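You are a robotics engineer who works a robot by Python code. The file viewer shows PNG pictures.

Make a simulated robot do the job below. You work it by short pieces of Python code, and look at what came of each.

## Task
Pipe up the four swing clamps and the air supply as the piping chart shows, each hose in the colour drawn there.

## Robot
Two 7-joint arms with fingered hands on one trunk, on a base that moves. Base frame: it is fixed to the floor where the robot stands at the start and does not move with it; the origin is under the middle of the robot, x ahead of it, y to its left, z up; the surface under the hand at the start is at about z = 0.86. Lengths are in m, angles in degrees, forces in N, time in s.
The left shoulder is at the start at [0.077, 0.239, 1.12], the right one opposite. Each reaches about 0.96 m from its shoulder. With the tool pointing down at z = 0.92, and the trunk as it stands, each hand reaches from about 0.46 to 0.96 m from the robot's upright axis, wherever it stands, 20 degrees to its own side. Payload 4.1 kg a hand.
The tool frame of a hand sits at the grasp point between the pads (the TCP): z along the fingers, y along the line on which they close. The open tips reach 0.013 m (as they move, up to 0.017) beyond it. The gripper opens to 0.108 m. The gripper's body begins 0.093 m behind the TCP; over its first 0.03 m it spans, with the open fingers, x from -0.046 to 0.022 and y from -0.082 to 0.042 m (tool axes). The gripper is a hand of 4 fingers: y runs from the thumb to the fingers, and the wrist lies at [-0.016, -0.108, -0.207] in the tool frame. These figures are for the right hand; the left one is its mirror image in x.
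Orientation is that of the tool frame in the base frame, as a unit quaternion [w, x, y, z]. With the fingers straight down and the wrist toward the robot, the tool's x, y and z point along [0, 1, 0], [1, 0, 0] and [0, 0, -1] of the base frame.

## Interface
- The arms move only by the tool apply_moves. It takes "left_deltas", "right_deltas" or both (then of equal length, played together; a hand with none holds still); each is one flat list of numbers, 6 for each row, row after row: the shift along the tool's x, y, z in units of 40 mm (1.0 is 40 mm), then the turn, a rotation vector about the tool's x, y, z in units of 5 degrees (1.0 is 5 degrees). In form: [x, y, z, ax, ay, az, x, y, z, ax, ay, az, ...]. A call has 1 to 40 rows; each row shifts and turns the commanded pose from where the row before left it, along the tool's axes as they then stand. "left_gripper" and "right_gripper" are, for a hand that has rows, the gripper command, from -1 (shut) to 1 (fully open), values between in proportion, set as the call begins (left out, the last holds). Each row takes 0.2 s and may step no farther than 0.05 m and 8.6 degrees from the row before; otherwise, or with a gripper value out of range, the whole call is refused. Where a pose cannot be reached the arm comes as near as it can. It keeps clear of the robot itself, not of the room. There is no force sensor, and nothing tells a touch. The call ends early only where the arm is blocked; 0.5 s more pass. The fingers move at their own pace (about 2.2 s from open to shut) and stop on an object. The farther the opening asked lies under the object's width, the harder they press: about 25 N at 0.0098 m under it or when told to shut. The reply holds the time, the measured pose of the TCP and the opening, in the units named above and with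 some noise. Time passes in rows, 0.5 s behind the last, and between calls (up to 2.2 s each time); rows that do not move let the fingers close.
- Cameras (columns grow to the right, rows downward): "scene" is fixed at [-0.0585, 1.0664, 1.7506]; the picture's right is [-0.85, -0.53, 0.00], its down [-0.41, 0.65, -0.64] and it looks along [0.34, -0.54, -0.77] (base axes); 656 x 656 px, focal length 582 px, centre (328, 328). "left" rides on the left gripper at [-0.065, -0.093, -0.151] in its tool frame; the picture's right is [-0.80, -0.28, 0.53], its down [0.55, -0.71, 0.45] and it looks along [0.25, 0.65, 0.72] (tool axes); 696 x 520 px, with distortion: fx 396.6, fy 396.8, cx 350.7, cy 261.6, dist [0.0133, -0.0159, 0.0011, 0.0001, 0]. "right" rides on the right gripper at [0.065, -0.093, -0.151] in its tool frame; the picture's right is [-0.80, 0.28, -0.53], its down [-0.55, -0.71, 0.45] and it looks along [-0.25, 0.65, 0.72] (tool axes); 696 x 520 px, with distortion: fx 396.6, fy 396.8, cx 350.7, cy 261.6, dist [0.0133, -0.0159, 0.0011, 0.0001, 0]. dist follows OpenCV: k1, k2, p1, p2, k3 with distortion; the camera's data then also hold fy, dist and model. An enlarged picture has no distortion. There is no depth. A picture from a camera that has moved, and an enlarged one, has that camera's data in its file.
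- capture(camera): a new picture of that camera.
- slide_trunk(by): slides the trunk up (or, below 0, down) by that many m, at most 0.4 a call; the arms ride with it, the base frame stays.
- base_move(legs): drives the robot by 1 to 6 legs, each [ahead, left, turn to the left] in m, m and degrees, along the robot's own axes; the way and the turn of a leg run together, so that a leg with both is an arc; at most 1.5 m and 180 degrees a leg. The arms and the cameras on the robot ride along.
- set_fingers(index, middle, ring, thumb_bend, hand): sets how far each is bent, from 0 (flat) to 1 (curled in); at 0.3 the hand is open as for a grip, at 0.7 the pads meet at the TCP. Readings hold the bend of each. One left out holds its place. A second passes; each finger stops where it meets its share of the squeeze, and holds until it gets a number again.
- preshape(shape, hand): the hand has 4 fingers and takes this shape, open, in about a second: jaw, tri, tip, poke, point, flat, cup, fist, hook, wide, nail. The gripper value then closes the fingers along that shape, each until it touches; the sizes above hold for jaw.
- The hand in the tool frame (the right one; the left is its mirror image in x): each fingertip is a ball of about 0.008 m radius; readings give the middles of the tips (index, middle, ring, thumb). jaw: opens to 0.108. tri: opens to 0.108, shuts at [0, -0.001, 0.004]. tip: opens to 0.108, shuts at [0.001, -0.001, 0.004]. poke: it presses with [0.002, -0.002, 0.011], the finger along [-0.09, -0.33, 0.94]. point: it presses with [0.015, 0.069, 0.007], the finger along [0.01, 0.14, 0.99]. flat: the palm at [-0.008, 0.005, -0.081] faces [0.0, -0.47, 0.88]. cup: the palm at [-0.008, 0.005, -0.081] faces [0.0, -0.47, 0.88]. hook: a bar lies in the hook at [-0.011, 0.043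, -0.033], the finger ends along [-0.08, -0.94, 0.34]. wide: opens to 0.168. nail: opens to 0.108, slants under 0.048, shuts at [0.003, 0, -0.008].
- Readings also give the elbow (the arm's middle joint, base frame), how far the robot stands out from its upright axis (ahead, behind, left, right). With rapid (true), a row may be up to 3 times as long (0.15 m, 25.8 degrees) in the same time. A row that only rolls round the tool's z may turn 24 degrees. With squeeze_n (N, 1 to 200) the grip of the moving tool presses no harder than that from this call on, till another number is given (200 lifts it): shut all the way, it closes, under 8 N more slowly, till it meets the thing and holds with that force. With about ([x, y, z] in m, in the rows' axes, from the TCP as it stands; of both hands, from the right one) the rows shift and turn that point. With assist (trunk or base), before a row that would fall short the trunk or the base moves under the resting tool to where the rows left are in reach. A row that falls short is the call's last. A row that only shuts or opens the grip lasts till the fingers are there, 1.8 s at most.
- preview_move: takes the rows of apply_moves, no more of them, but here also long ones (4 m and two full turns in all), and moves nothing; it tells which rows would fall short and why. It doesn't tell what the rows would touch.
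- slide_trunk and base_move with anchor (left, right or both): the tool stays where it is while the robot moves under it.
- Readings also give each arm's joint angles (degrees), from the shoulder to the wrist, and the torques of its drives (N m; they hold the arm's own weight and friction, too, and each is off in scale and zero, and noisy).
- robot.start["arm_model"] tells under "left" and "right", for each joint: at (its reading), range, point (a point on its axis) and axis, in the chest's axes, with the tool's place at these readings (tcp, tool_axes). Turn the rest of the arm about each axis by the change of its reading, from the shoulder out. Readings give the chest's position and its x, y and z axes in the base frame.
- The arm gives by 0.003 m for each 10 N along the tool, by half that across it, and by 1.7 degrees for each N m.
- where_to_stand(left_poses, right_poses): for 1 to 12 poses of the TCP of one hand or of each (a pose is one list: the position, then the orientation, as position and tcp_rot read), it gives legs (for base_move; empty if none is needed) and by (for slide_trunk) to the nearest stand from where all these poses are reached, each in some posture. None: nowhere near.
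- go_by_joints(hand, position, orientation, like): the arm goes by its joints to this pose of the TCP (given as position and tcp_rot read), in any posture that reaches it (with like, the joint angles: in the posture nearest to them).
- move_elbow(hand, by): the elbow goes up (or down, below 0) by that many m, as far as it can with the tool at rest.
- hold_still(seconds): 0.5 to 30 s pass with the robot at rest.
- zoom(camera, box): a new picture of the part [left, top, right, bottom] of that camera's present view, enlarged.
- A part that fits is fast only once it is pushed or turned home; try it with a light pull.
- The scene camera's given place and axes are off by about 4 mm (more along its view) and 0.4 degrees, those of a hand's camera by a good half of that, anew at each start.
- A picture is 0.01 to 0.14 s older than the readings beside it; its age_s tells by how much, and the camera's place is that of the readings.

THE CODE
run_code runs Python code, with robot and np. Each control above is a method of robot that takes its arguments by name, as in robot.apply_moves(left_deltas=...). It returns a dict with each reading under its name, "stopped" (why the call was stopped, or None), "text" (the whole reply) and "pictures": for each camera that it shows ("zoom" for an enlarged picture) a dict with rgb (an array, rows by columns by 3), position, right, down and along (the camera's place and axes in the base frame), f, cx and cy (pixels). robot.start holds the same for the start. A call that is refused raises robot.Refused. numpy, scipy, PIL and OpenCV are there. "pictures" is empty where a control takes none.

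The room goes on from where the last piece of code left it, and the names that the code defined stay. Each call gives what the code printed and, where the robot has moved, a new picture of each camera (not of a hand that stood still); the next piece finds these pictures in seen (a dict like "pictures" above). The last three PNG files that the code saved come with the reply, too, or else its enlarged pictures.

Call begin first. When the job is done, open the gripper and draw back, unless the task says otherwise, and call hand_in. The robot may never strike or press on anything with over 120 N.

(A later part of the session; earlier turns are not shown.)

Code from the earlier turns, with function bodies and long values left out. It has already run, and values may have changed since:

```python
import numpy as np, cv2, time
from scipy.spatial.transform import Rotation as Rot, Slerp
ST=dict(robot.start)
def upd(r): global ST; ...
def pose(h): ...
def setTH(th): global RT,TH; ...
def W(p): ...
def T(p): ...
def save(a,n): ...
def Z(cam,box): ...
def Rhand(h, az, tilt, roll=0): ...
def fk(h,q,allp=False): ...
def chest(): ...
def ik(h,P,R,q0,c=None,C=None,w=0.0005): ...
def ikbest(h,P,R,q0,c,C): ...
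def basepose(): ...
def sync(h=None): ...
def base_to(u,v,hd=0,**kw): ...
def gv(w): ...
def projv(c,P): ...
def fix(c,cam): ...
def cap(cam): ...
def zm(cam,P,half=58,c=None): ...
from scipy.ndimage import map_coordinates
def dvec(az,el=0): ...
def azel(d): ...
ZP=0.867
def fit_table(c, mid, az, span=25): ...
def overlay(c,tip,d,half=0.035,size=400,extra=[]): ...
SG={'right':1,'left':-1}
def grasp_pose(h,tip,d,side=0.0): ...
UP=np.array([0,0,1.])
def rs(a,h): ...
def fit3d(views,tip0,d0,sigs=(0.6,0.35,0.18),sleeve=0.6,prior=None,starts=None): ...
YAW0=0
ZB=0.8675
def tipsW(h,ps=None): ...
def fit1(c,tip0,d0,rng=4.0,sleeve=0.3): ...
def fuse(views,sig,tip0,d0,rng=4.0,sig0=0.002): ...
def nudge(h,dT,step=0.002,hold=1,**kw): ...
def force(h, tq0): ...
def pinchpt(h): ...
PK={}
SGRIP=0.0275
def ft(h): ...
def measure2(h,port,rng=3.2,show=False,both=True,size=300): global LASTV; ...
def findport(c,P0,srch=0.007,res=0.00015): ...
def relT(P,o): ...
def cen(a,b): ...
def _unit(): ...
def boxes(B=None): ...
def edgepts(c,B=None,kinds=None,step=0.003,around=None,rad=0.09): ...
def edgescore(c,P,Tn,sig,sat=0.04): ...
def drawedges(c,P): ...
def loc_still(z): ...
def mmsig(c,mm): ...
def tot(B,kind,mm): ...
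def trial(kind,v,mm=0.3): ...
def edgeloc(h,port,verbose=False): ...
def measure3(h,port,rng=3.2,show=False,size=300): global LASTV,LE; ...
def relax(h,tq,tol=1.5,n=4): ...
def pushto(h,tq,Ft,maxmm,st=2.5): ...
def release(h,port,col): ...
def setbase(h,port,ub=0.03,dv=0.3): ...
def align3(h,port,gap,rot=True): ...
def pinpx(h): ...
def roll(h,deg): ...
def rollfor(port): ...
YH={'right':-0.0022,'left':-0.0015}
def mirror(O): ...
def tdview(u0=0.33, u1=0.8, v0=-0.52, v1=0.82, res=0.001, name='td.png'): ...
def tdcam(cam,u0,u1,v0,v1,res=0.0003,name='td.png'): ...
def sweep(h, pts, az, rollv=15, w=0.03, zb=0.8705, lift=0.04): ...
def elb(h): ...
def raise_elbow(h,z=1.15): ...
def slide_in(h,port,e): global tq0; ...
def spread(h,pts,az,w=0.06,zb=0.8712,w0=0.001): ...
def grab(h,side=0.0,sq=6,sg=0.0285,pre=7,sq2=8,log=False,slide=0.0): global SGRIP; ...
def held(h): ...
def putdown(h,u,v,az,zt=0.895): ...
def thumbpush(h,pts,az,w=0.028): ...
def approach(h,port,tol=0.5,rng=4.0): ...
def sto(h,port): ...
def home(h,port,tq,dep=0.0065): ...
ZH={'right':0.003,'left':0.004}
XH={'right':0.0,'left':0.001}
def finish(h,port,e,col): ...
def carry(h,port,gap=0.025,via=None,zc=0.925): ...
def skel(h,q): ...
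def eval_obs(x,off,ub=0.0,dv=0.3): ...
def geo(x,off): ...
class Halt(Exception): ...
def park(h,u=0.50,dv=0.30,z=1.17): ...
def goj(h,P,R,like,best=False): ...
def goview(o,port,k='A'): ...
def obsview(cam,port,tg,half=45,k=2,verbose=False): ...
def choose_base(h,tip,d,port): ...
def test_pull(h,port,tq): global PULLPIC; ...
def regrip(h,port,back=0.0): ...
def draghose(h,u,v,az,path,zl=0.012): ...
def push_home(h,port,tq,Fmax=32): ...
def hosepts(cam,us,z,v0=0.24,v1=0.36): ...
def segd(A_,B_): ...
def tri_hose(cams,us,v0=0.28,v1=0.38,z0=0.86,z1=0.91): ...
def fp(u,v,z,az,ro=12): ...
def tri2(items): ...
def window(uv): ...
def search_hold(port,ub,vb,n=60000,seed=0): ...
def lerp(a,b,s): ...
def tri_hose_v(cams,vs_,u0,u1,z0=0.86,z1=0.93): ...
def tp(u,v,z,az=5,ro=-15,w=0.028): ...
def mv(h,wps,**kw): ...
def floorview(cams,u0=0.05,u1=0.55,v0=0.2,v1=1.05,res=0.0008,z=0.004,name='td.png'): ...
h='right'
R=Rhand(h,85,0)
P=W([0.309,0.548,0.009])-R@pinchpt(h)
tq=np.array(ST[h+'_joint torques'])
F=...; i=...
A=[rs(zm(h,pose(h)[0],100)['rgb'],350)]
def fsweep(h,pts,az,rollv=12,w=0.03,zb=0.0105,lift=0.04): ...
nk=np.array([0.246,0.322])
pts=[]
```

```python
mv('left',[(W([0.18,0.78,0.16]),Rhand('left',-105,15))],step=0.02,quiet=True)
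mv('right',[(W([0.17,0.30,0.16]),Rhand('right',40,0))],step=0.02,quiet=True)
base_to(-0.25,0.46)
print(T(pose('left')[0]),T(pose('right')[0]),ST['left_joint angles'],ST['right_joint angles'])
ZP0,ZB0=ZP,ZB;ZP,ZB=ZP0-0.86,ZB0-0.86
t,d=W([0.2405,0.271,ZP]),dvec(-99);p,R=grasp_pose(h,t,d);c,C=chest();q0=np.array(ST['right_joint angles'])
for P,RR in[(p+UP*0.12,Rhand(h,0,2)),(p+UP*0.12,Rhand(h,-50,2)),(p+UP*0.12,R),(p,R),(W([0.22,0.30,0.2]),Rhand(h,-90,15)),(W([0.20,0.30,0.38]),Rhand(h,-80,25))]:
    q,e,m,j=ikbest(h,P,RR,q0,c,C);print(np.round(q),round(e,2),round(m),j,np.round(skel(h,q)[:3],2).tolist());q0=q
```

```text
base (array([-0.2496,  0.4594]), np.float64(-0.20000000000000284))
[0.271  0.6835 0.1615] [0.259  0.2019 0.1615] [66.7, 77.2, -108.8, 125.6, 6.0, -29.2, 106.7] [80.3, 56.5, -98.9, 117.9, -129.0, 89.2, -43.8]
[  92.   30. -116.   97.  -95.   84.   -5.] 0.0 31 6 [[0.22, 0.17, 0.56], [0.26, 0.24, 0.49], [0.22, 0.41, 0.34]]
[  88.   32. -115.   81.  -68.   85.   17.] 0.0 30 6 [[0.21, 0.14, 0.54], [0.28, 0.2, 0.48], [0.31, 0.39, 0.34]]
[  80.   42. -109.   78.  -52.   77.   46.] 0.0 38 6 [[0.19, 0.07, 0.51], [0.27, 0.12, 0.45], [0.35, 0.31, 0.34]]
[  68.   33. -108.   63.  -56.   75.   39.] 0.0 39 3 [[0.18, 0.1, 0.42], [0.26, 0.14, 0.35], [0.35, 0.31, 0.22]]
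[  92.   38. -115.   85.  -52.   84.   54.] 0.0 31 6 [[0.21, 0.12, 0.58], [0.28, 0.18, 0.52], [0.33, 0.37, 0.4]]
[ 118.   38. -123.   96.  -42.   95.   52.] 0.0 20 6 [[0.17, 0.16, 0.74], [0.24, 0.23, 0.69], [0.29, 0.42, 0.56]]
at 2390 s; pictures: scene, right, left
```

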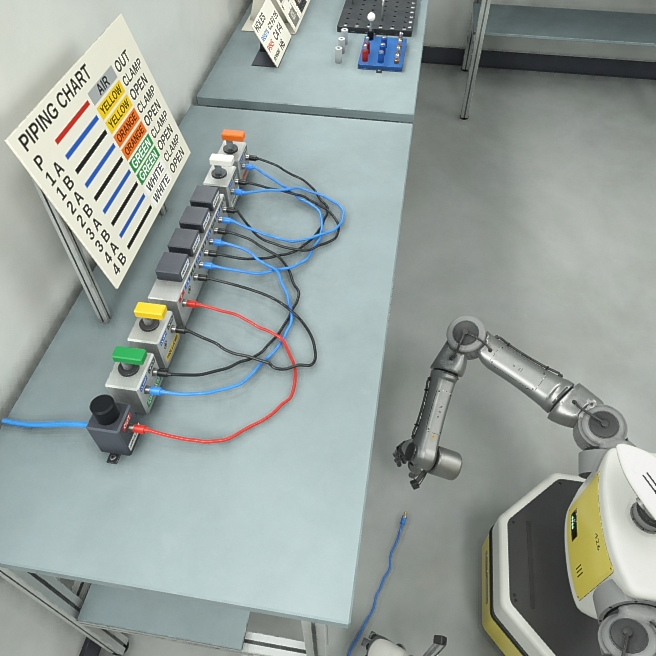

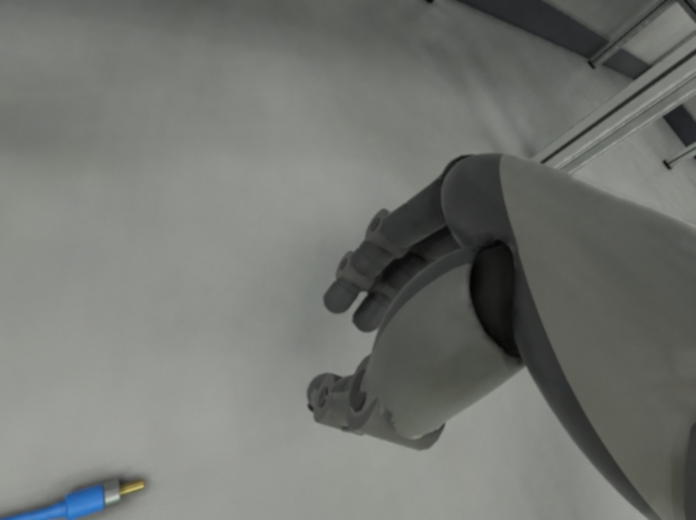

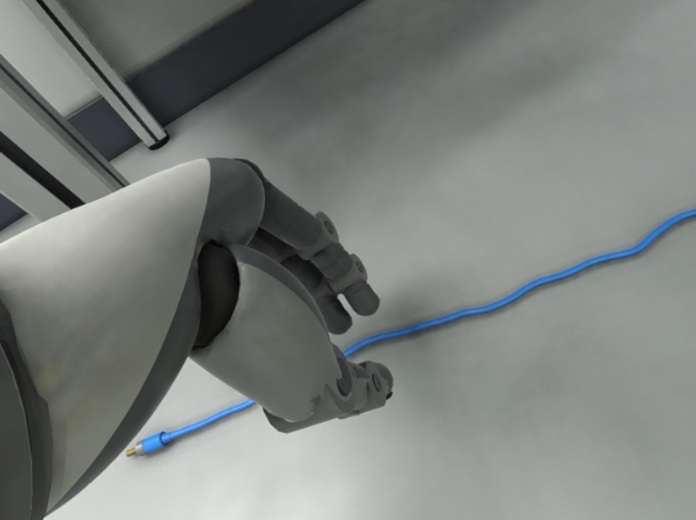

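```python
def flook(h,tip,d,w=0.022):
    p,R=grasp_pose(h,tip,d)
    mv(h,[(p-d*0.025+UP*0.085,R),(p-d*0.025+UP*0.05,R)],step=0.03,grip=gv(w),hold=2,quiet=True,squeeze_n=200)
    z=zm(h,tip-d*0.02,85);t,dd,s=fit_table(z,tip-d*0.007,azel(d)[0]);print('own: tip',T(t),'az',round(azel(dd)[0],1),round(s,2),'q',np.round(ST[h+'_joint angles']),elb(h))
    PK[h]=(t,dd);return overlay(z,t,dd,half=0.04,size=300)
mv(h,[(p+UP*0.13,Rhand(h,-10,2)),(p+UP*0.12,Rhand(h,-55,2))],step=0.02,quiet=True)
A=[flook(h,t,d)];save(np.hstack(A),'a.png')
```

```text
own: tip [0.2408 0.2707 0.007 ] az -100.8 0.6 q [ 65.  35. -90.  68. -69.  85.  49.] [0.1712 0.0873 0.4093]
at 2396 s; pictures: scene, right, a.png
```

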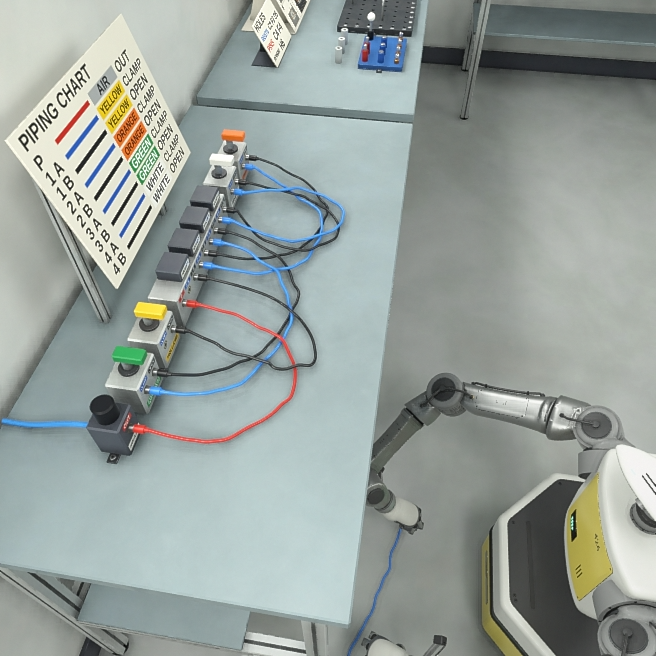

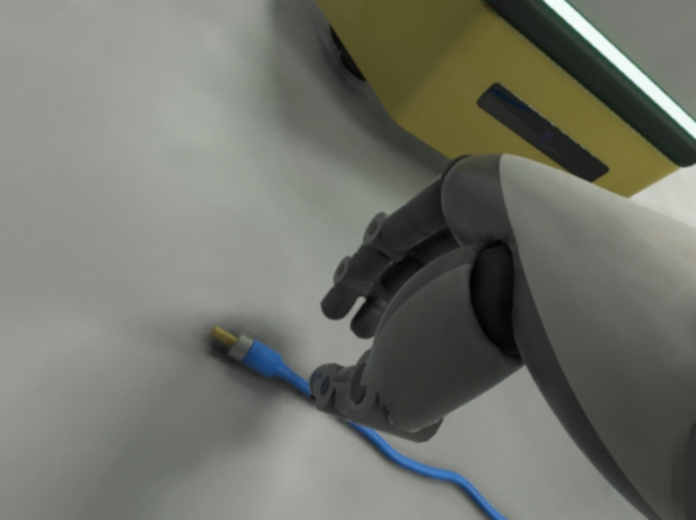

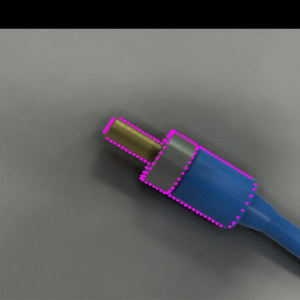

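```python
A=[grab(h,sq2=8)];print(held(h));save(np.hstack(A),'a.png')
```

```text
press [ 1.2  0.8 -8.3] steps 1 tips z [0.0077 0.0067 0.0084] [298.9 328.2]
   closed w 0.0097 [  8.8  12.4   4.5  -8.9  13.8   3.6   0.1 -12.1   2.1] [300.  323.4]
   40 w 0.0101 [  9.8  12.6   3.5  -8.9  13.8   3.6   0.1 -12.1   2.1] [299.6 324.8]
held? score 0.55 tip [28.3 -1.3  6.8] dir [ 0.998 -0.009  0.035] w 0.0101 [ 12.6  13.8 -12.1]
True
at 2407 s; pictures: scene, right, a.png
```

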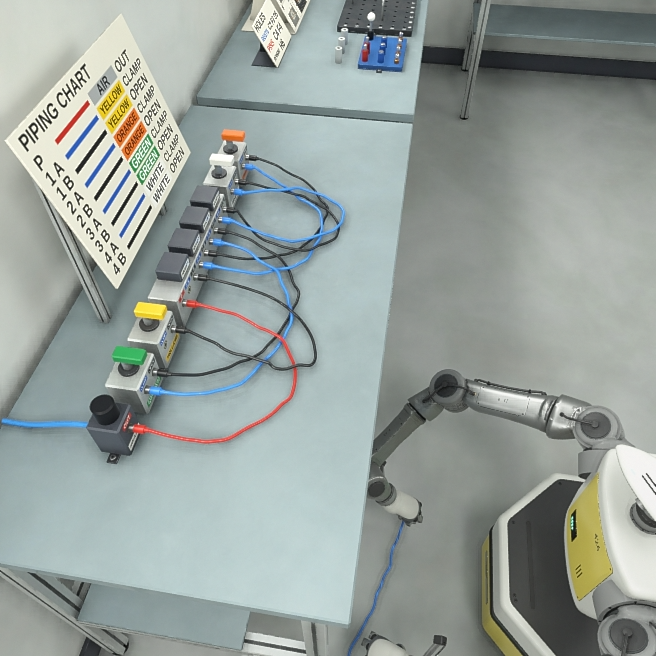

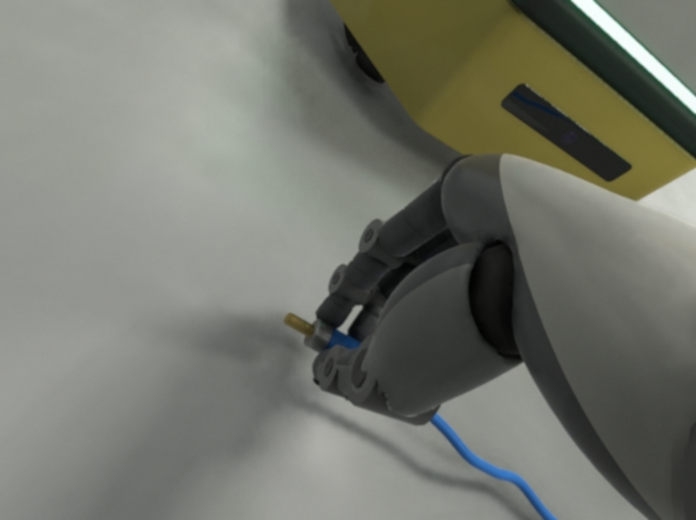

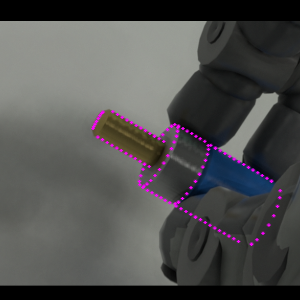

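```python
mv(h,[(W([0.225,0.27,0.13]),Rhand(h,-100,12)),(W([0.21,0.27,0.24]),Rhand(h,-98,22)),(W([0.20,0.28,0.33]),Rhand(h,-95,28))],step=0.008,ang=2,hold=2,quiet=True)
print(held(h),ST['right_grip_width'],ST[h+'_joint angles'],elb(h))
mv('left',[(W([0.28,0.60,0.15]),Rhand('left',-108,15))],step=0.015,grip=gv(0.028),hold=2,quiet=True,squeeze_n=200)
```

```text
True 0.0085 [94.8, 44.1, -100.7, 92.4, -53.4, 104.1, 74.4] [0.1876 0.0914 0.6128]
at 2417 s; pictures: scene, right, left
```

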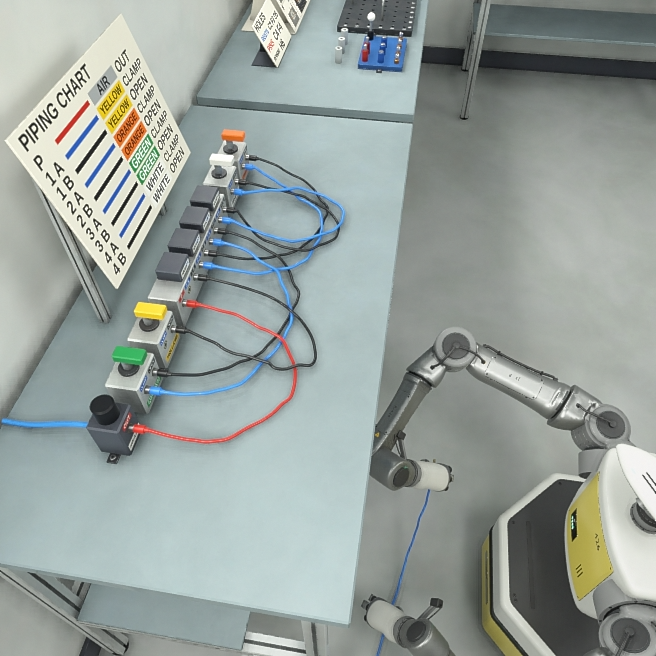

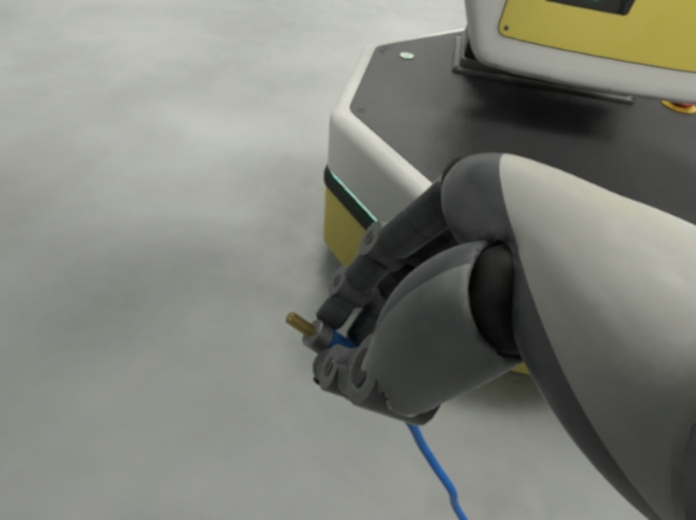

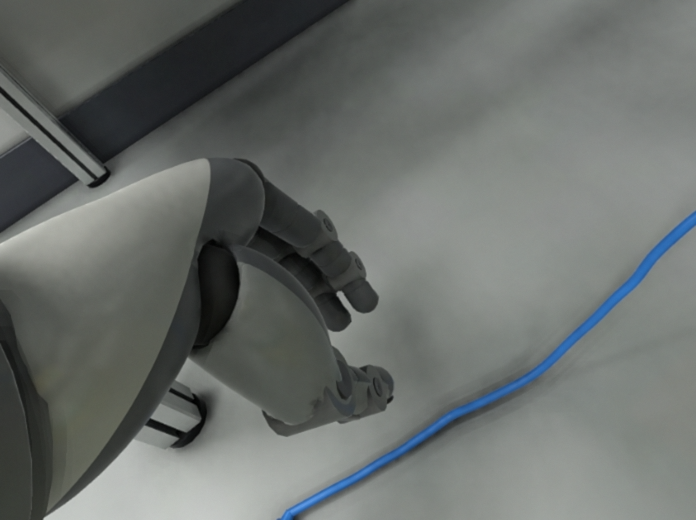

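```python
def blue_slices(cams,vs_,u0,u1,z0,z1,res=0.001,sig=1.2):
    G=[cv2.GaussianBlur(np.clip(c['rgb'][...,2].astype('f4')-c['rgb'][...,0],0,70),(0,0),sig) for c in cams];out=[]
    us,zs=np.meshgrid(np.arange(u0,u1,res),np.arange(z0,z1,res))
    for v in vs_:
        P=np.stack([us,np.full(us.shape,v),zs],-1)@RT.T;S=None
        for c,g in zip(cams,G):
            uv=projv(c,P);I=map_coordinates(g,[uv[...,1],uv[...,0]],order=1,cval=0);S=I if S is None else np.minimum(S,I)
        m=S>S.max()*0.7;out.append((round(v,3),round(float(us[m].mean()),4),round(float(zs[m].mean()),4),int(S.max()),int(m.sum()),round(float(zs[m].std()),4)))
    return out
cl=cap('left');cs=fix(Z('scene',[340,480,480,656]),'scene')
mv('left',[(W([0.20,0.62,0.10]),Rhand('left',-108,15,15))],step=0.015,hold=2,quiet=True);cl2=cap('left')
for r in blue_slices([cl,cl2],np.arange(0.46,0.70,0.02),0.18,0.40,0,0.25): print(r)
print(held('right'));save(cs['rgb'],'a.png')
```

```text
(np.float64(0.46), 0.2369, 0.0609, 69, 112, 0.0071)
(np.float64(0.48), 0.2405, 0.043, 69, 96, 0.0063)
(np.float64(0.5), 0.2432, 0.0275, 69, 95, 0.0061)
(np.float64(0.52), 0.2472, 0.0174, 69, 77, 0.0049)
(np.float64(0.54), 0.253, 0.0139, 69, 77, 0.0045)
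(np.float64(0.56), 0.2589, 0.0126, 69, 70, 0.004)
(np.float64(0.58), 0.2646, 0.0121, 69, 68, 0.0043)
(np.float64(0.6), 0.2678, 0.0085, 69, 69, 0.0042)
(np.float64(0.62), 0.2691, 0.0106, 50, 27, 0.0028)
(np.float64(0.64), 0.2178, 0.2094, 6, 28, 0.0023)
(np.float64(0.66), 0.3198, 0.1891, 4, 11, 0.0008)
(np.float64(0.68), 0.2789, 0.1979, 2, 7, 0.0008)
True
at 2419 s; pictures: scene, left, a.png
```

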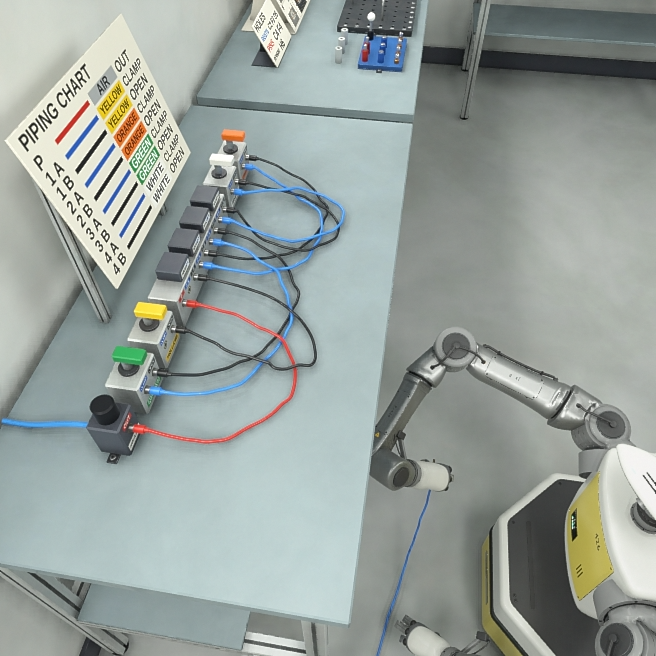

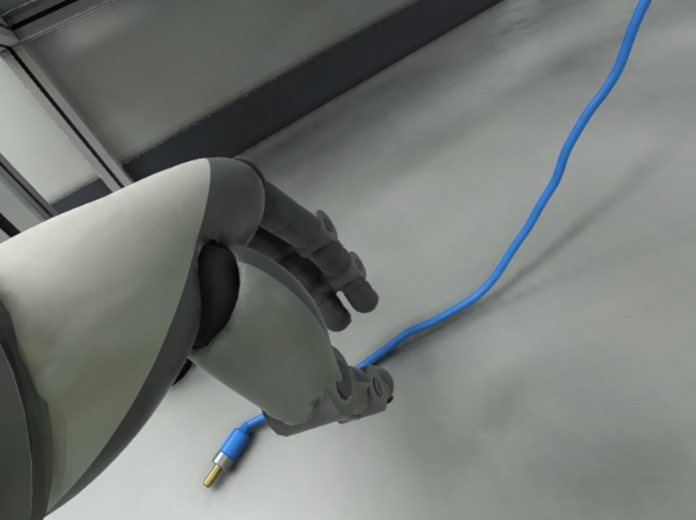

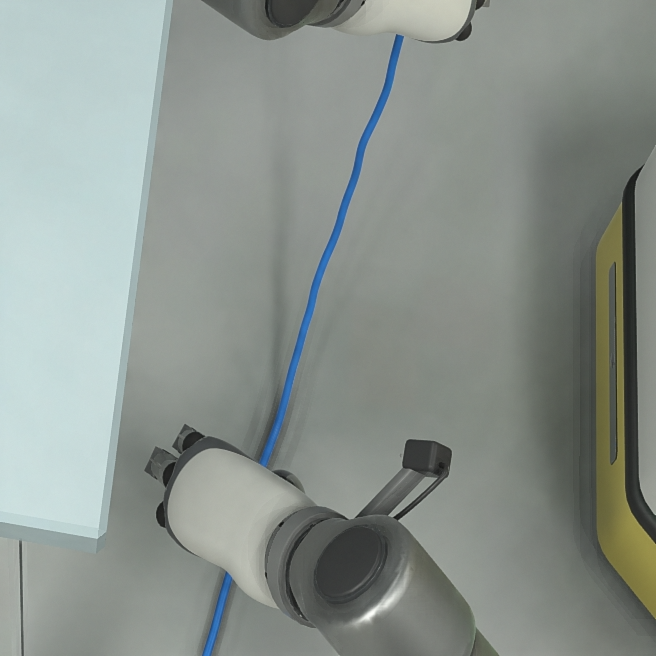

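```python
import inspect
r=robot.hold_still(seconds=0.5)
print(r['text'])
for cam in ['scene','left','right']:
    robot.capture(camera=cam)
```

```text
t: 2419.9
left_position: [-0.0567, 0.6491, 0.0991]
left_tcp_rot: [0.183, 0.677, 0.713, 0.01]
left_grip_width: 0.0279
left_shape: tri
left_bend: [0.6, 0.6, 0.95, 0.6]
left_fingertips: [[-0.0092, 0.0218, 0.0043], [0.0086, 0.0215, 0.0038], [0.0269, -0.0078, -0.059], [0.0003, -0.0224, 0.003]]
left_joint angles: [39.5, 68.3, -97.1, 124.4, -34.4, -41.3, 119.9]
left_joint torques: [11.68, 10.66, 5.01, 3.8, -1.02, -0.5, 0.0]
left_elbow: [-0.3996, 0.9403, 0.4117]
right_position: [0.0733, 0.3364, 0.3301]
right_tcp_rot: [0.144, 0.784, -0.57, 0.198]
right_grip_width: 0.0086
right_shape: tri
right_bend: [0.67, 0.67, 1.0, 0.67]
right_fingertips: [[0.0092, 0.0125, 0.0036], [-0.0091, 0.0118, 0.0044], [-0.027, -0.0051, -0.071], [0.0016, -0.0124, 0.0033]]
right_joint angles: [94.8, 44.0, -100.9, 92.3, -53.5, 103.9, 74.3]
right_joint torques: [22.21, 6.56, 7.54, -0.82, 1.27, 0.99, 0.32]
right_elbow: [0.1421, 0.1604, 0.6117]
trunk travel left (down, up): [-0.03, 0.91]
robot x, y, heading: [-0.4088, 0.3262, 22.7]
stands out: [0.676, 0.289, 0.644, 0.445]
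chest position: [-0.4098, 0.3247, 0.5238]
chest axes: [[0.9227, 0.3856, -0.0038], [-0.3856, 0.9227, -0.0009], [0.0031, 0.0023, 1.0]]
at 2420 s; pictures: scene
```

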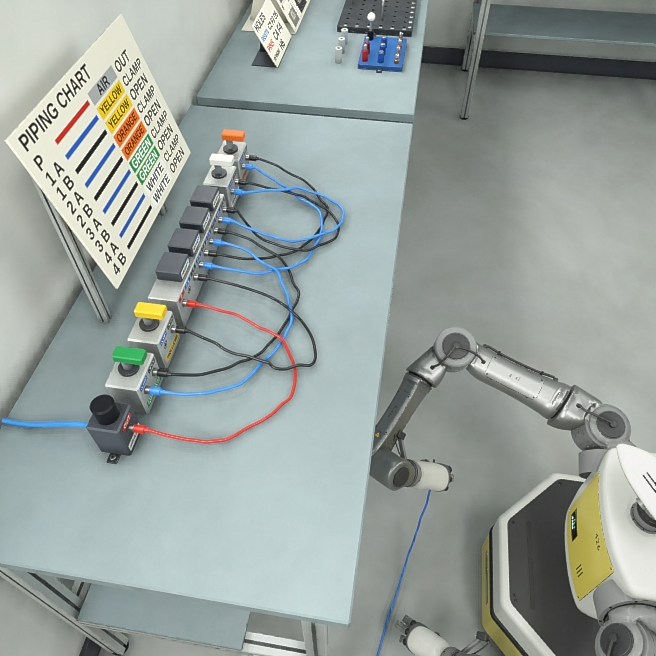

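```python
sync()
cl=cap('left');cr=cap('right');cs=cap('scene')
print(T(pose('left')[0]),T(pose('right')[0]),basepose())
for x in blue_slices([cl,cr,cs],[0.44,0.46,0.48,0.50,0.52,0.54,0.56],0.18,0.32,0.0,0.13): print(x)
save(np.hstack([cl['rgb'],cr['rgb']]),'a.png')
```

```text
[0.2003 0.62   0.099 ] [0.1984 0.2814 0.3301] (array([-0.2496,  0.4596]), np.float64(-0.20000000000000284))
code228:8: RuntimeWarning: Mean of empty slice.
  m=S>S.max()*0.7;out.append((round(v,3),round(float(us[m].mean()),4),round(float(zs[m].mean()),4),int(S.max()),int(m.sum()),round(float(zs[m].std()),4)))
numpy/_core/_methods.py:144: RuntimeWarning: invalid value encountered in scalar divide
  ret = ret.dtype.type(ret / rcount)
numpy/_core/_methods.py:222: RuntimeWarning: Degrees of freedom <= 0 for slice
  ret = _var(a, axis=axis, dtype=dtype, out=out, ddof=ddof,
numpy/_core/_methods.py:180: RuntimeWarning: invalid value encountered in divide
  arrmean = um.true_divide(arrmean, div, out=arrmean,
numpy/_core/_methods.py:214: RuntimeWarning: invalid value encountered in scalar divide
  ret = ret.dtype.type(ret / rcount)
(0.44, 0.188, 0.023, 0, 3, 0.0008)
(0.46, nan, nan, 0, 0, nan)
(0.48, nan, nan, 0, 0, nan)
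(0.5, nan, nan, 0, 0, nan)
(0.52, nan, nan, 0, 0, nan)
(0.54, 0.18, 0.129, 0, 1, 0.0)
(0.56, nan, nan, 0, 0, nan)
at 2420 s; pictures: a.png
```

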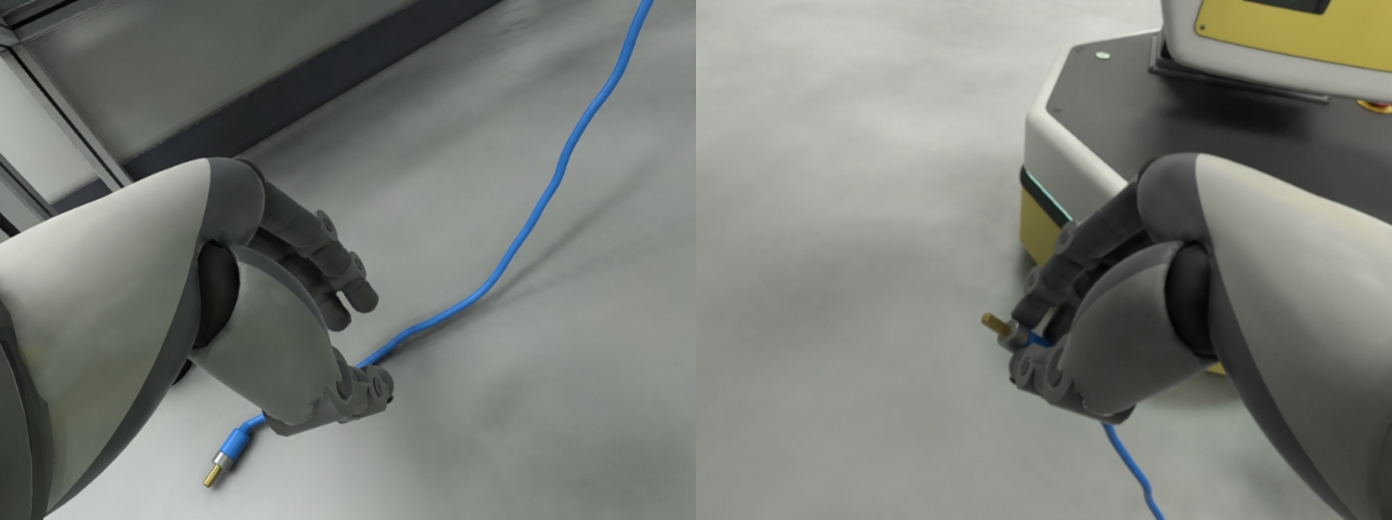

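```python
nudge('right',[0,0,0.03],step=0.005,hold=3)
print(held('right'),ST['right_grip_width'],np.round(ST['right_joint angles']))
cl=cap('left');cs=cap('scene')
S=blue_slices([cl,cs],[0.40,0.42,0.44,0.46,0.48,0.50,0.52,0.54,0.56],0.18,0.32,0.0,0.22)
for x in S: print(x)
```

```text
True 0.0088 [ 100.   45. -104.   93.  -50.  104.   73.]
(0.4, 0.2212, 0.1631, 49, 17, 0.0019)
(0.42, 0.224, 0.1501, 53, 94, 0.0044)
(0.44, 0.2297, 0.1281, 52, 123, 0.0063)
(0.46, 0.2326, 0.1016, 52, 104, 0.0051)
(0.48, 0.2365, 0.0799, 56, 97, 0.005)
(0.5, 0.2399, 0.0603, 57, 99, 0.0046)
(0.52, 0.244, 0.0452, 54, 93, 0.0043)
(0.54, 0.25, 0.038, 56, 81, 0.0037)
(0.56, 0.2559, 0.0331, 55, 79, 0.0037)
at 2422 s; pictures: scene, right
```

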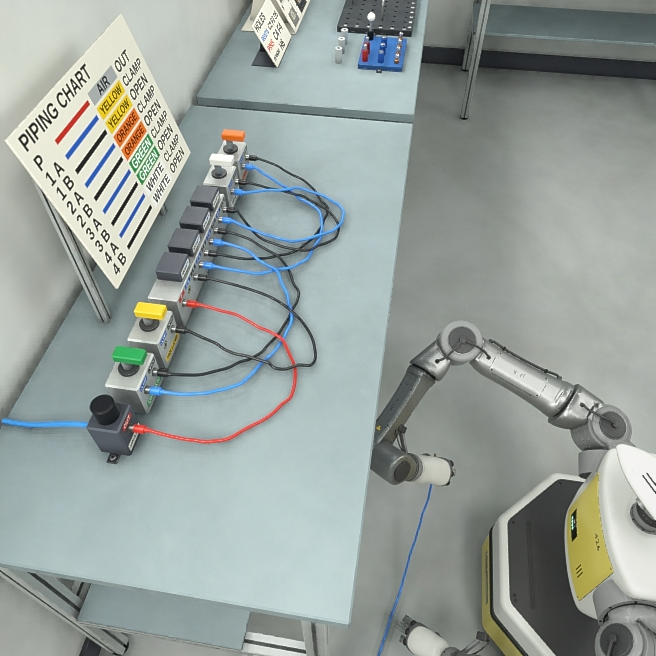

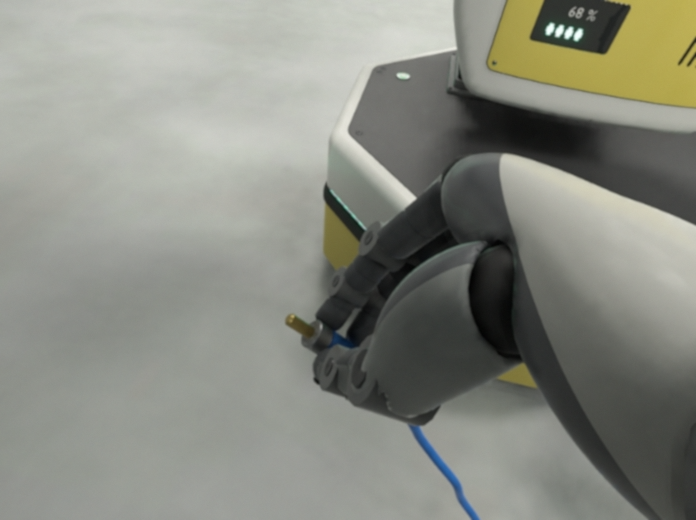

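```python
G=W([0.243,0.515,0.049]);Rg=Rhand('left',-102,28,15)
c,C=chest();q0=np.array(ST['left_joint angles'])
for P in [G-Rg[:,2]*0.055,G]:
    q,e,m,j=ik('left',P,Rg,q0,c,C,w=0.002);print(np.round(q),e,m,T(c+C@fk('left',q,True)[2][3]))
mv('left',[(G-Rg[:,2]*0.055,Rg)],step=0.015,ang=4,hold=3)
cl2=cap('left')
for x in blue_slices([cl,cl2],[0.48,0.49,0.50,0.51,0.52,0.53,0.54],0.20,0.29,0.01,0.12): print(x)
for x in blue_slices([cs,cl2],[0.48,0.49,0.50,0.51,0.52,0.53,0.54],0.20,0.29,0.01,0.12): print(x)
```

```text
[ 38.  58. -90. 116. -33. -36. 129.] 0.00011567465240156713 28.20333458656033 [0.0212 0.9801 0.3614]
[ 36.  50. -89. 107. -36. -35. 130.] 0.00019701202238787513 37.04534149834187 [0.0254 0.9486 0.32  ]
left at [0.236  0.544  0.0974] err mm [-0.1  1.1  1.5] deg [-0.1 -0.  -0.3] w 0.0279 q [ 39.  58. -91. 117. -32. -37. 129.]
(0.48, 0.2131, 0.0665, 1, 72, 0.0356)
(0.49, 0.2266, 0.0401, 1, 153, 0.0304)
(0.5, 0.2166, 0.042, 1, 133, 0.0257)
(0.51, 0.2226, 0.0376, 1, 143, 0.0211)
(0.52, 0.2583, 0.0273, 4, 113, 0.0032)
(0.53, 0.2346, 0.0583, 4, 64, 0.0029)
(0.54, 0.2216, 0.0748, 3, 20, 0.0269)
(0.48, 0.2319, 0.0113, 48, 11, 0.0013)
(0.49, 0.2343, 0.012, 56, 20, 0.0017)
(0.5, 0.2369, 0.0127, 57, 34, 0.0023)
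(0.51, 0.2396, 0.0127, 54, 30, 0.0022)
(0.52, 0.2414, 0.0124, 55, 24, 0.002)
(0.53, 0.2427, 0.0115, 46, 11, 0.0013)
(0.54, 0.2443, 0.0107, 32, 4, 0.0008)
at 2425 s; pictures: scene, right, left
```

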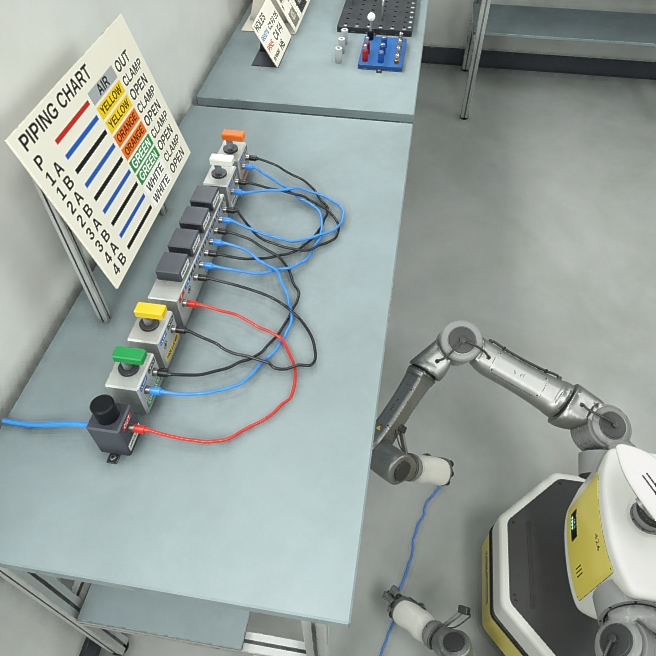

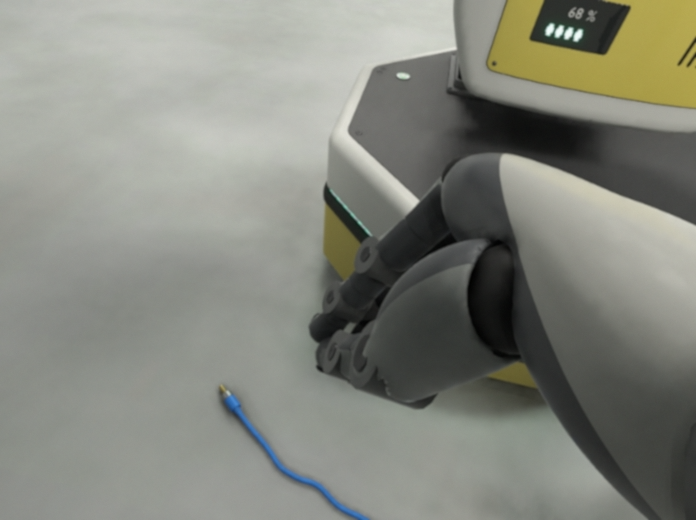

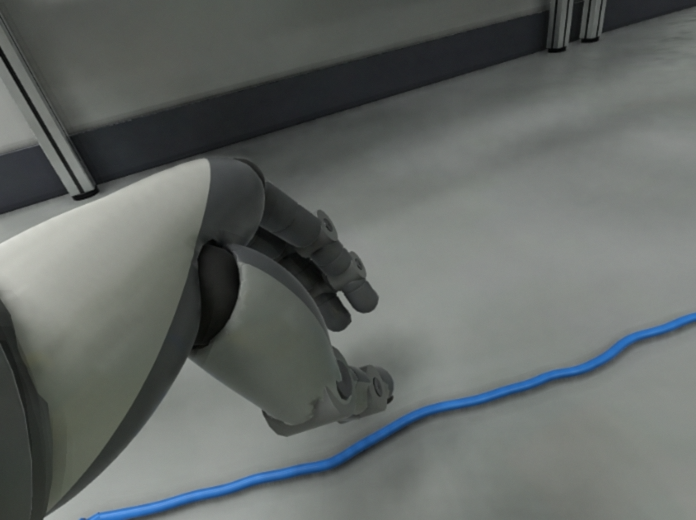

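```python
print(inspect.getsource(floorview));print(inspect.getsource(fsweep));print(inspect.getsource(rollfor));print(YH,ZH,XH,YAW0,SGRIP,SG)
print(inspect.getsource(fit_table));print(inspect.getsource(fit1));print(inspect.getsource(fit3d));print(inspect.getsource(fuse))
upd(robot.apply_moves(right_deltas=[0]*6*2,right_gripper=gv(0.022),squeeze_n=200))
cr=cap('right');cs=cap('scene');cl=cap('left')
floorview([cr,cs,cl],u0=0.0,u1=0.45,v0=0.0,v1=0.9)
```

```text
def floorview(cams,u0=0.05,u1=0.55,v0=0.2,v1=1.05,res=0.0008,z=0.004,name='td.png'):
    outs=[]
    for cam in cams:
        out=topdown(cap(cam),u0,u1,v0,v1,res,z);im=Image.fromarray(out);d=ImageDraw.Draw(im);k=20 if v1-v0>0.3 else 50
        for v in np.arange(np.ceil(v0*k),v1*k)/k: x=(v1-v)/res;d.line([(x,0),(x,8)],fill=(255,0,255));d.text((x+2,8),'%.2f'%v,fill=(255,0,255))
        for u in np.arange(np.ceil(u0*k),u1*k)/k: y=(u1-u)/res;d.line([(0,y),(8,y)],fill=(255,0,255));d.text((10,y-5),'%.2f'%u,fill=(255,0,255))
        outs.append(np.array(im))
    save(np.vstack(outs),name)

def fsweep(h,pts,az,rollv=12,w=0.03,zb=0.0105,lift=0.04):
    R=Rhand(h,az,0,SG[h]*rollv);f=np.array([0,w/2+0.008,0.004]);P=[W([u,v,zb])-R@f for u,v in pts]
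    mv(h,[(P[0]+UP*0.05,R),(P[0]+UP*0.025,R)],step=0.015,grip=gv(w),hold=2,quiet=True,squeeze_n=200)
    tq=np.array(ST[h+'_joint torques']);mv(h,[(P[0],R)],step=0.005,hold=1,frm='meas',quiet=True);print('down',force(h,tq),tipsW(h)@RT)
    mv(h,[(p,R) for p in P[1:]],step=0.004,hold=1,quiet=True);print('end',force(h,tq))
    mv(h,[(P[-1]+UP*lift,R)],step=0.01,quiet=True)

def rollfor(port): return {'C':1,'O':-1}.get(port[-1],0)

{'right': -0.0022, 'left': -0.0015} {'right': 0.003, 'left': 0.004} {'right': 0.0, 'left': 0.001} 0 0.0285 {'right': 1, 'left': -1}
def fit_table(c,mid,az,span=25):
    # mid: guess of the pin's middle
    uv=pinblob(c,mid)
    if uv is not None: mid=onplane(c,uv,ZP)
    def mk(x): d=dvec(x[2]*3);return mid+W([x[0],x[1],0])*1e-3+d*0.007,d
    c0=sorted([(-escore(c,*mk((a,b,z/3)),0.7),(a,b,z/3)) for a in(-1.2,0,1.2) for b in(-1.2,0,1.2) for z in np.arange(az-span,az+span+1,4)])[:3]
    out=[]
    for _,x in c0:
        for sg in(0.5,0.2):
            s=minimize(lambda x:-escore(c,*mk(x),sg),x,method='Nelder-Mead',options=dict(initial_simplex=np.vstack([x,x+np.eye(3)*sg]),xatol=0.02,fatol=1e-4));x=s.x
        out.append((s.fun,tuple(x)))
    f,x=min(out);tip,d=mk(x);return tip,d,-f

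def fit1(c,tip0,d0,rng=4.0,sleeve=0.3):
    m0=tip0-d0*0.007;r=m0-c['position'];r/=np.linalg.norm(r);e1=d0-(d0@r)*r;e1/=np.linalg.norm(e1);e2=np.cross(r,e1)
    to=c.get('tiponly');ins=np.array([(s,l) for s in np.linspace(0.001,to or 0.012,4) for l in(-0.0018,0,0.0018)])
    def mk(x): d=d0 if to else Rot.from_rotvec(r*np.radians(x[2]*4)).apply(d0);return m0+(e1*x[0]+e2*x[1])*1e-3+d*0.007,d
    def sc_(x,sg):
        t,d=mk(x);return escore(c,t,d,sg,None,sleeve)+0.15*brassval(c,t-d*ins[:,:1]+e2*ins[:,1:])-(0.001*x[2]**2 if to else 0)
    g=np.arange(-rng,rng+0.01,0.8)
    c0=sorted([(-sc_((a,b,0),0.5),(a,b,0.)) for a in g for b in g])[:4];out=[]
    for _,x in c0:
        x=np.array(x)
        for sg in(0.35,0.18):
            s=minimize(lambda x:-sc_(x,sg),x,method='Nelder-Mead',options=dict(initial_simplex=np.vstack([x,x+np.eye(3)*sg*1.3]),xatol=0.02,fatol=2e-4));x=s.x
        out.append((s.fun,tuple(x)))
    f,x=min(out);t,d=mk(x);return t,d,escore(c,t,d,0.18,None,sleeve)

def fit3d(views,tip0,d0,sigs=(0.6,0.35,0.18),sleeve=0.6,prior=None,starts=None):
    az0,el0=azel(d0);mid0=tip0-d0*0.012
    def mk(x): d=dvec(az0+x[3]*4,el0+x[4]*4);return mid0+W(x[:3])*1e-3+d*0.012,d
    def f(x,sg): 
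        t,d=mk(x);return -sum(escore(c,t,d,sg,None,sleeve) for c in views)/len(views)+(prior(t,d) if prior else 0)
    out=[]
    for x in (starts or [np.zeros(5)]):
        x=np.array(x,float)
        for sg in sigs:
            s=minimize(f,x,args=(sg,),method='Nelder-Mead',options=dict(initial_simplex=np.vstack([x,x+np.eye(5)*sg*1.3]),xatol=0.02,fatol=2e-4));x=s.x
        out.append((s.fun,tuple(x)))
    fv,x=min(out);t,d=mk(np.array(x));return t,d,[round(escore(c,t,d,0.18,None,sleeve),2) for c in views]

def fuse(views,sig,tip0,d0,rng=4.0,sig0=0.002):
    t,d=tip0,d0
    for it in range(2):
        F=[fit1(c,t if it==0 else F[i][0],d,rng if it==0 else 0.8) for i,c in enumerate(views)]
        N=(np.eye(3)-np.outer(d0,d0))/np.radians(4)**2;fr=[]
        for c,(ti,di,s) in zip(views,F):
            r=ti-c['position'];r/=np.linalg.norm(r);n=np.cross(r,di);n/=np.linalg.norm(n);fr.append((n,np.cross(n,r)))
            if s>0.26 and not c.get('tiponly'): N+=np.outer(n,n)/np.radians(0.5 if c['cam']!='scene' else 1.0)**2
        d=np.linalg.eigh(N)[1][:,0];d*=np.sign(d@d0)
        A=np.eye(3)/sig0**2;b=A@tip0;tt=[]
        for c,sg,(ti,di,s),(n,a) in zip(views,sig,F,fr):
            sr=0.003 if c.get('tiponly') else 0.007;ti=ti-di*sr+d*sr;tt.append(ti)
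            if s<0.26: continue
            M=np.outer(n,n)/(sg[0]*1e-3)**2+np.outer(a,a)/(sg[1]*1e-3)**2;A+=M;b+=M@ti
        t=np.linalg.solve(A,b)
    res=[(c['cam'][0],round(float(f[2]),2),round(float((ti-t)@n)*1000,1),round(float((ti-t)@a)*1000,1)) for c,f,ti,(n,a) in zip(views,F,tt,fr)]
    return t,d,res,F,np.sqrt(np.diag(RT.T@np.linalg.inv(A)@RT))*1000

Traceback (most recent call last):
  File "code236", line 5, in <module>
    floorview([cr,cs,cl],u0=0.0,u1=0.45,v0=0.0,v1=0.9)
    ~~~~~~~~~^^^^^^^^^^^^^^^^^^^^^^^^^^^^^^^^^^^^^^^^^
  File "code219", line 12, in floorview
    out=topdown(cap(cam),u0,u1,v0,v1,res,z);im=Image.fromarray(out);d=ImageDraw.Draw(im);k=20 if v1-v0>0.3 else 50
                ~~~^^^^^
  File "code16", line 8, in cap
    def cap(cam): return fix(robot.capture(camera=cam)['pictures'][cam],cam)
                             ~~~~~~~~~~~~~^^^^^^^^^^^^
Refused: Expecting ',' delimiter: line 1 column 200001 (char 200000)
at 2426 s; pictures: scene, right
```

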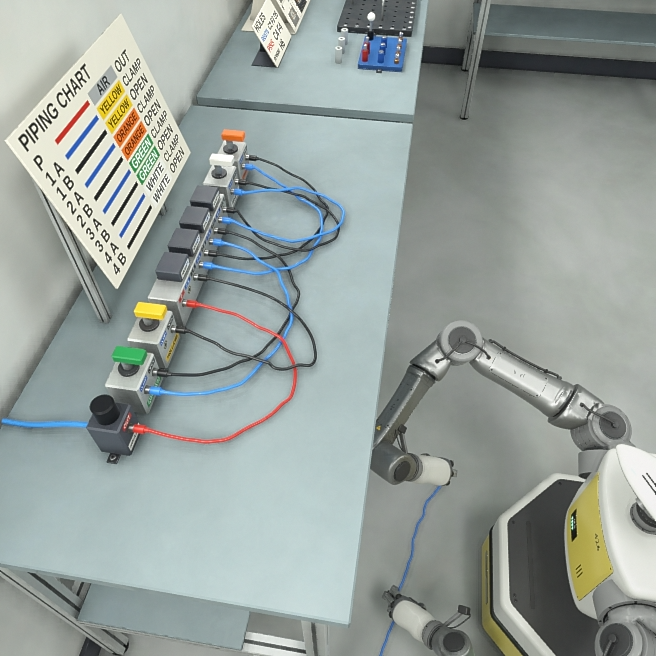

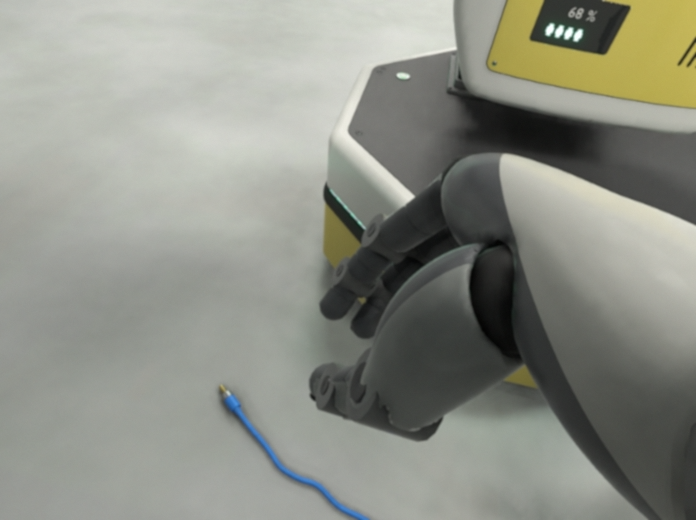

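```python
floorview(['right','scene','left'],u0=0.05,u1=0.35,v0=0.05,v1=0.85)
```

```text
at 2426 s; pictures: td.png
```

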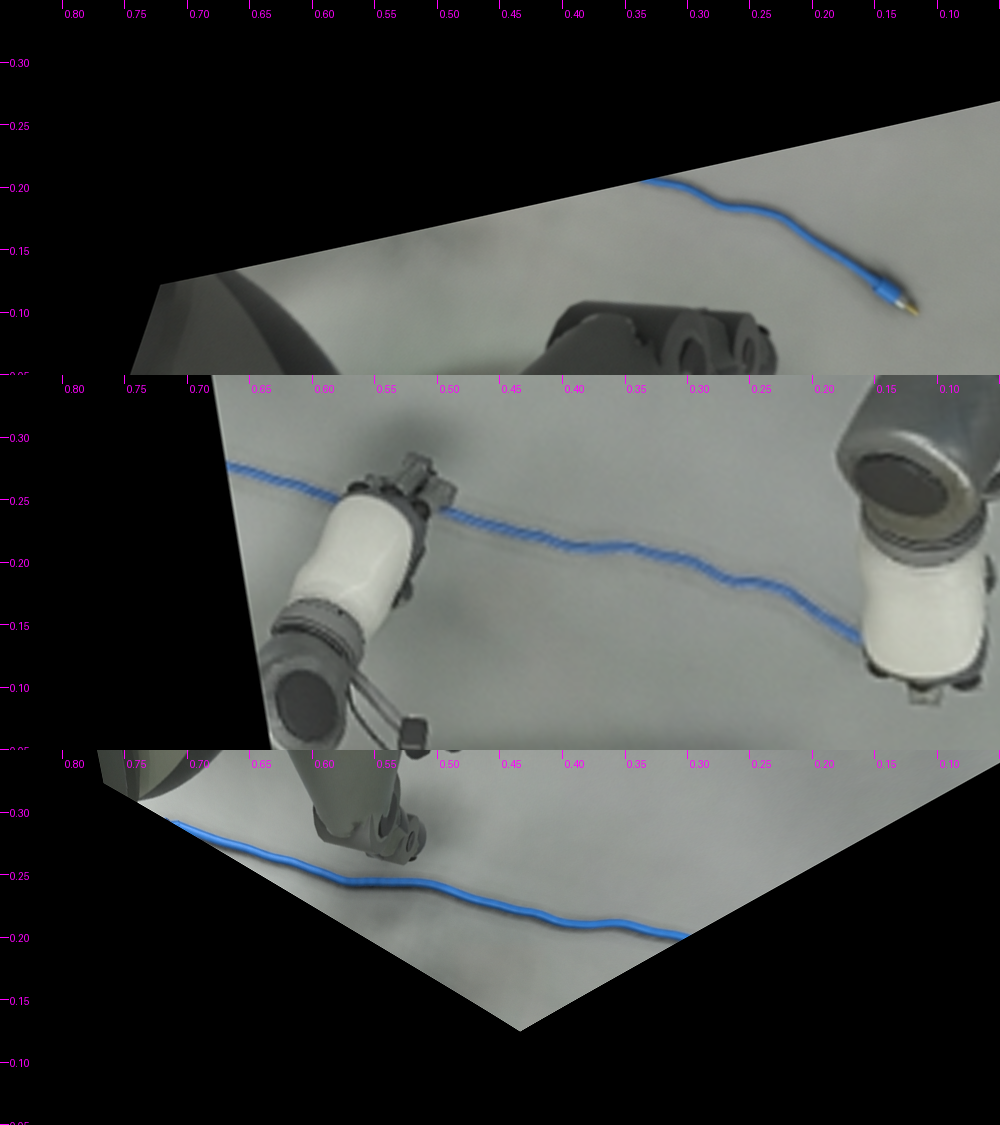

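```python
c,C=chest();(bu,bv),bh=basepose()
def chest_at(u,v,hd,dz=0):
    Rz=Rot.from_rotvec([0,0,np.radians(hd-bh)]).as_matrix()
    return W([u,v,0])+Rz@(c-W([bu,bv,0]))+UP*dz,Rz@C
tA=W([0.10,0.115,ZP]);dA=dvec(-124)
pg,Rg=grasp_pose('right',tA,dA)
qr=np.array(ST['right_joint angles']);ql=np.array(ST['left_joint angles'])
PL=W([0.175,0.24,0.06]);RL=Rhand('left',-115,25,15)
for hd in(-15,-25,-35):
  for u,v in[(-0.25,0.46),(-0.30,0.46),(-0.30,0.55),(-0.25,0.55),(-0.35,0.45),(-0.2,0.6)]:
    c2,C2=chest_at(u,v,hd)
    q,e,m,j=ik('right',pg,Rg,qr,c2,C2,w=0.002);q2,e2,m2,j2=ik('left',PL,RL,ql,c2,C2,w=0.002)
    print(hd,u,v,'R',np.round(q),round(e,3),round(m),T(c2+C2@fk('right',q,True)[2][3]).round(2),'L',np.round(q2),round(e2,3),round(m2))
```

```text
-15 -0.25 0.46 R [  64.   46. -105.   78.  -60.   67.   48.] 0.0 42 [ 0.02 -0.07  0.42] L [ 42.  28. -95. 106. -22. -60. 119.] 0.0 38
-15 -0.3 0.46 R [  65.   41. -104.   67.  -57.   72.   44.] 0.0 43 [-0.01 -0.04  0.42] L [ 46.  30. -94. 102. -20. -54. 121.] 0.0 42
-15 -0.3 0.55 R [  64.   46. -105.   60.  -55.   77.   32.] 0.0 38 [-0.03  0.03  0.42] L [ 49.  17. -93.  90. -14. -54. 120.] 0.0 40
-15 -0.25 0.55 R [  62.   52. -106.   72.  -58.   72.   36.] 0.0 41 [-0.01 -0.    0.44] L [ 46.  15. -94.  95. -17. -60. 119.] 0.0 38
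-15 -0.35 0.45 R [  66.   34. -104.   54.  -53.   77.   39.] 0.0 38 [-0.03 -0.01  0.41] L [ 48.  32. -93.  97. -18. -46. 123.] 0.0 47
-15 -0.2 0.6 R [  61.   60. -107.   76.  -59.   70.   32.] 0.0 40 [-0.    0.02  0.45] L [ 44.   6. -94.  90. -17. -65. 117.] 0.0 29
-25 -0.25 0.46 R [  67.   33. -105.   68.  -60.   73.   45.] 0.0 42 [-0.01 -0.04  0.41] L [ 37.  36. -93. 112. -26. -65. 123.] 0.0 32
-25 -0.3 0.46 R [  68.   26. -106.   55.  -56.   78.   39.] 0.0 37 [-0.04 -0.01  0.4 ] L [ 40.  39. -92. 108. -23. -58. 125.] 0.0 36
-25 -0.3 0.55 R [  68.   31. -107.   47.  -55.   83.   28.] 0.0 32 [-0.05  0.06  0.41] L [ 45.  27. -91.  97. -17. -59. 123.] 0.0 47
-25 -0.25 0.55 R [  67.   38. -106.   61.  -58.   78.   34.] 0.0 37 [-0.04  0.02  0.42] L [ 42.  24. -92. 101. -19. -66. 122.] 0.0 43
-25 -0.35 0.45 R [  69.   17. -107.   38.  -52.   84.   33.] 0.001 31 [-0.06  0.03  0.39] L [ 43.  42. -91. 104. -22. -51. 127.] 0.0 40
-25 -0.2 0.6 R [  65.   46. -107.   67.  -60.   76.   31.] 0.0 39 [-0.03  0.03  0.43] L [ 42.  14. -92.  96. -19. -70. 120.] 0.0 37
-35 -0.25 0.46 R [  70.   19. -107.   56.  -59.   79.   40.] 0.0 36 [-0.04 -0.01  0.4 ] L [ 31.  44. -90. 116. -30. -69. 127.] 0.0 28
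-35 -0.3 0.46 R [  71.   11. -108.   39.  -54.   85.   33.] 0.001 30 [-0.06  0.04  0.39] L [ 34.  48. -89. 113. -27. -62. 130.] 0.0 31
-35 -0.3 0.55 R [  70.   12. -111.   27.  -52.   90.   20.] 0.001 25 [-0.07  0.12  0.38] L [ 41.  36. -88. 104. -20. -64. 127.] 0.0 40
-35 -0.25 0.55 R [  70.   23. -108.   48.  -58.   83.   29.] 0.001 32 [-0.06  0.06  0.4 ] L [ 38.  33. -89. 107. -22. -70. 125.] 0.0 37
-35 -0.35 0.45 R [  71.   -5. -145.    9.  -17.   93.   19.] 0.017 2 [-0.09  0.12  0.36] L [ 36.  52. -88. 109. -26. -55. 132.] 0.0 35
-35 -0.2 0.6 R [  69.   32. -108.   55.  -60.   81.   27.] 0.0 34 [-0.05  0.07  0.42] L [ 38.  22. -89. 102. -21. -75. 123.] 0.0 40
at 2426 s; pictures: none, as the robot has not moved
```

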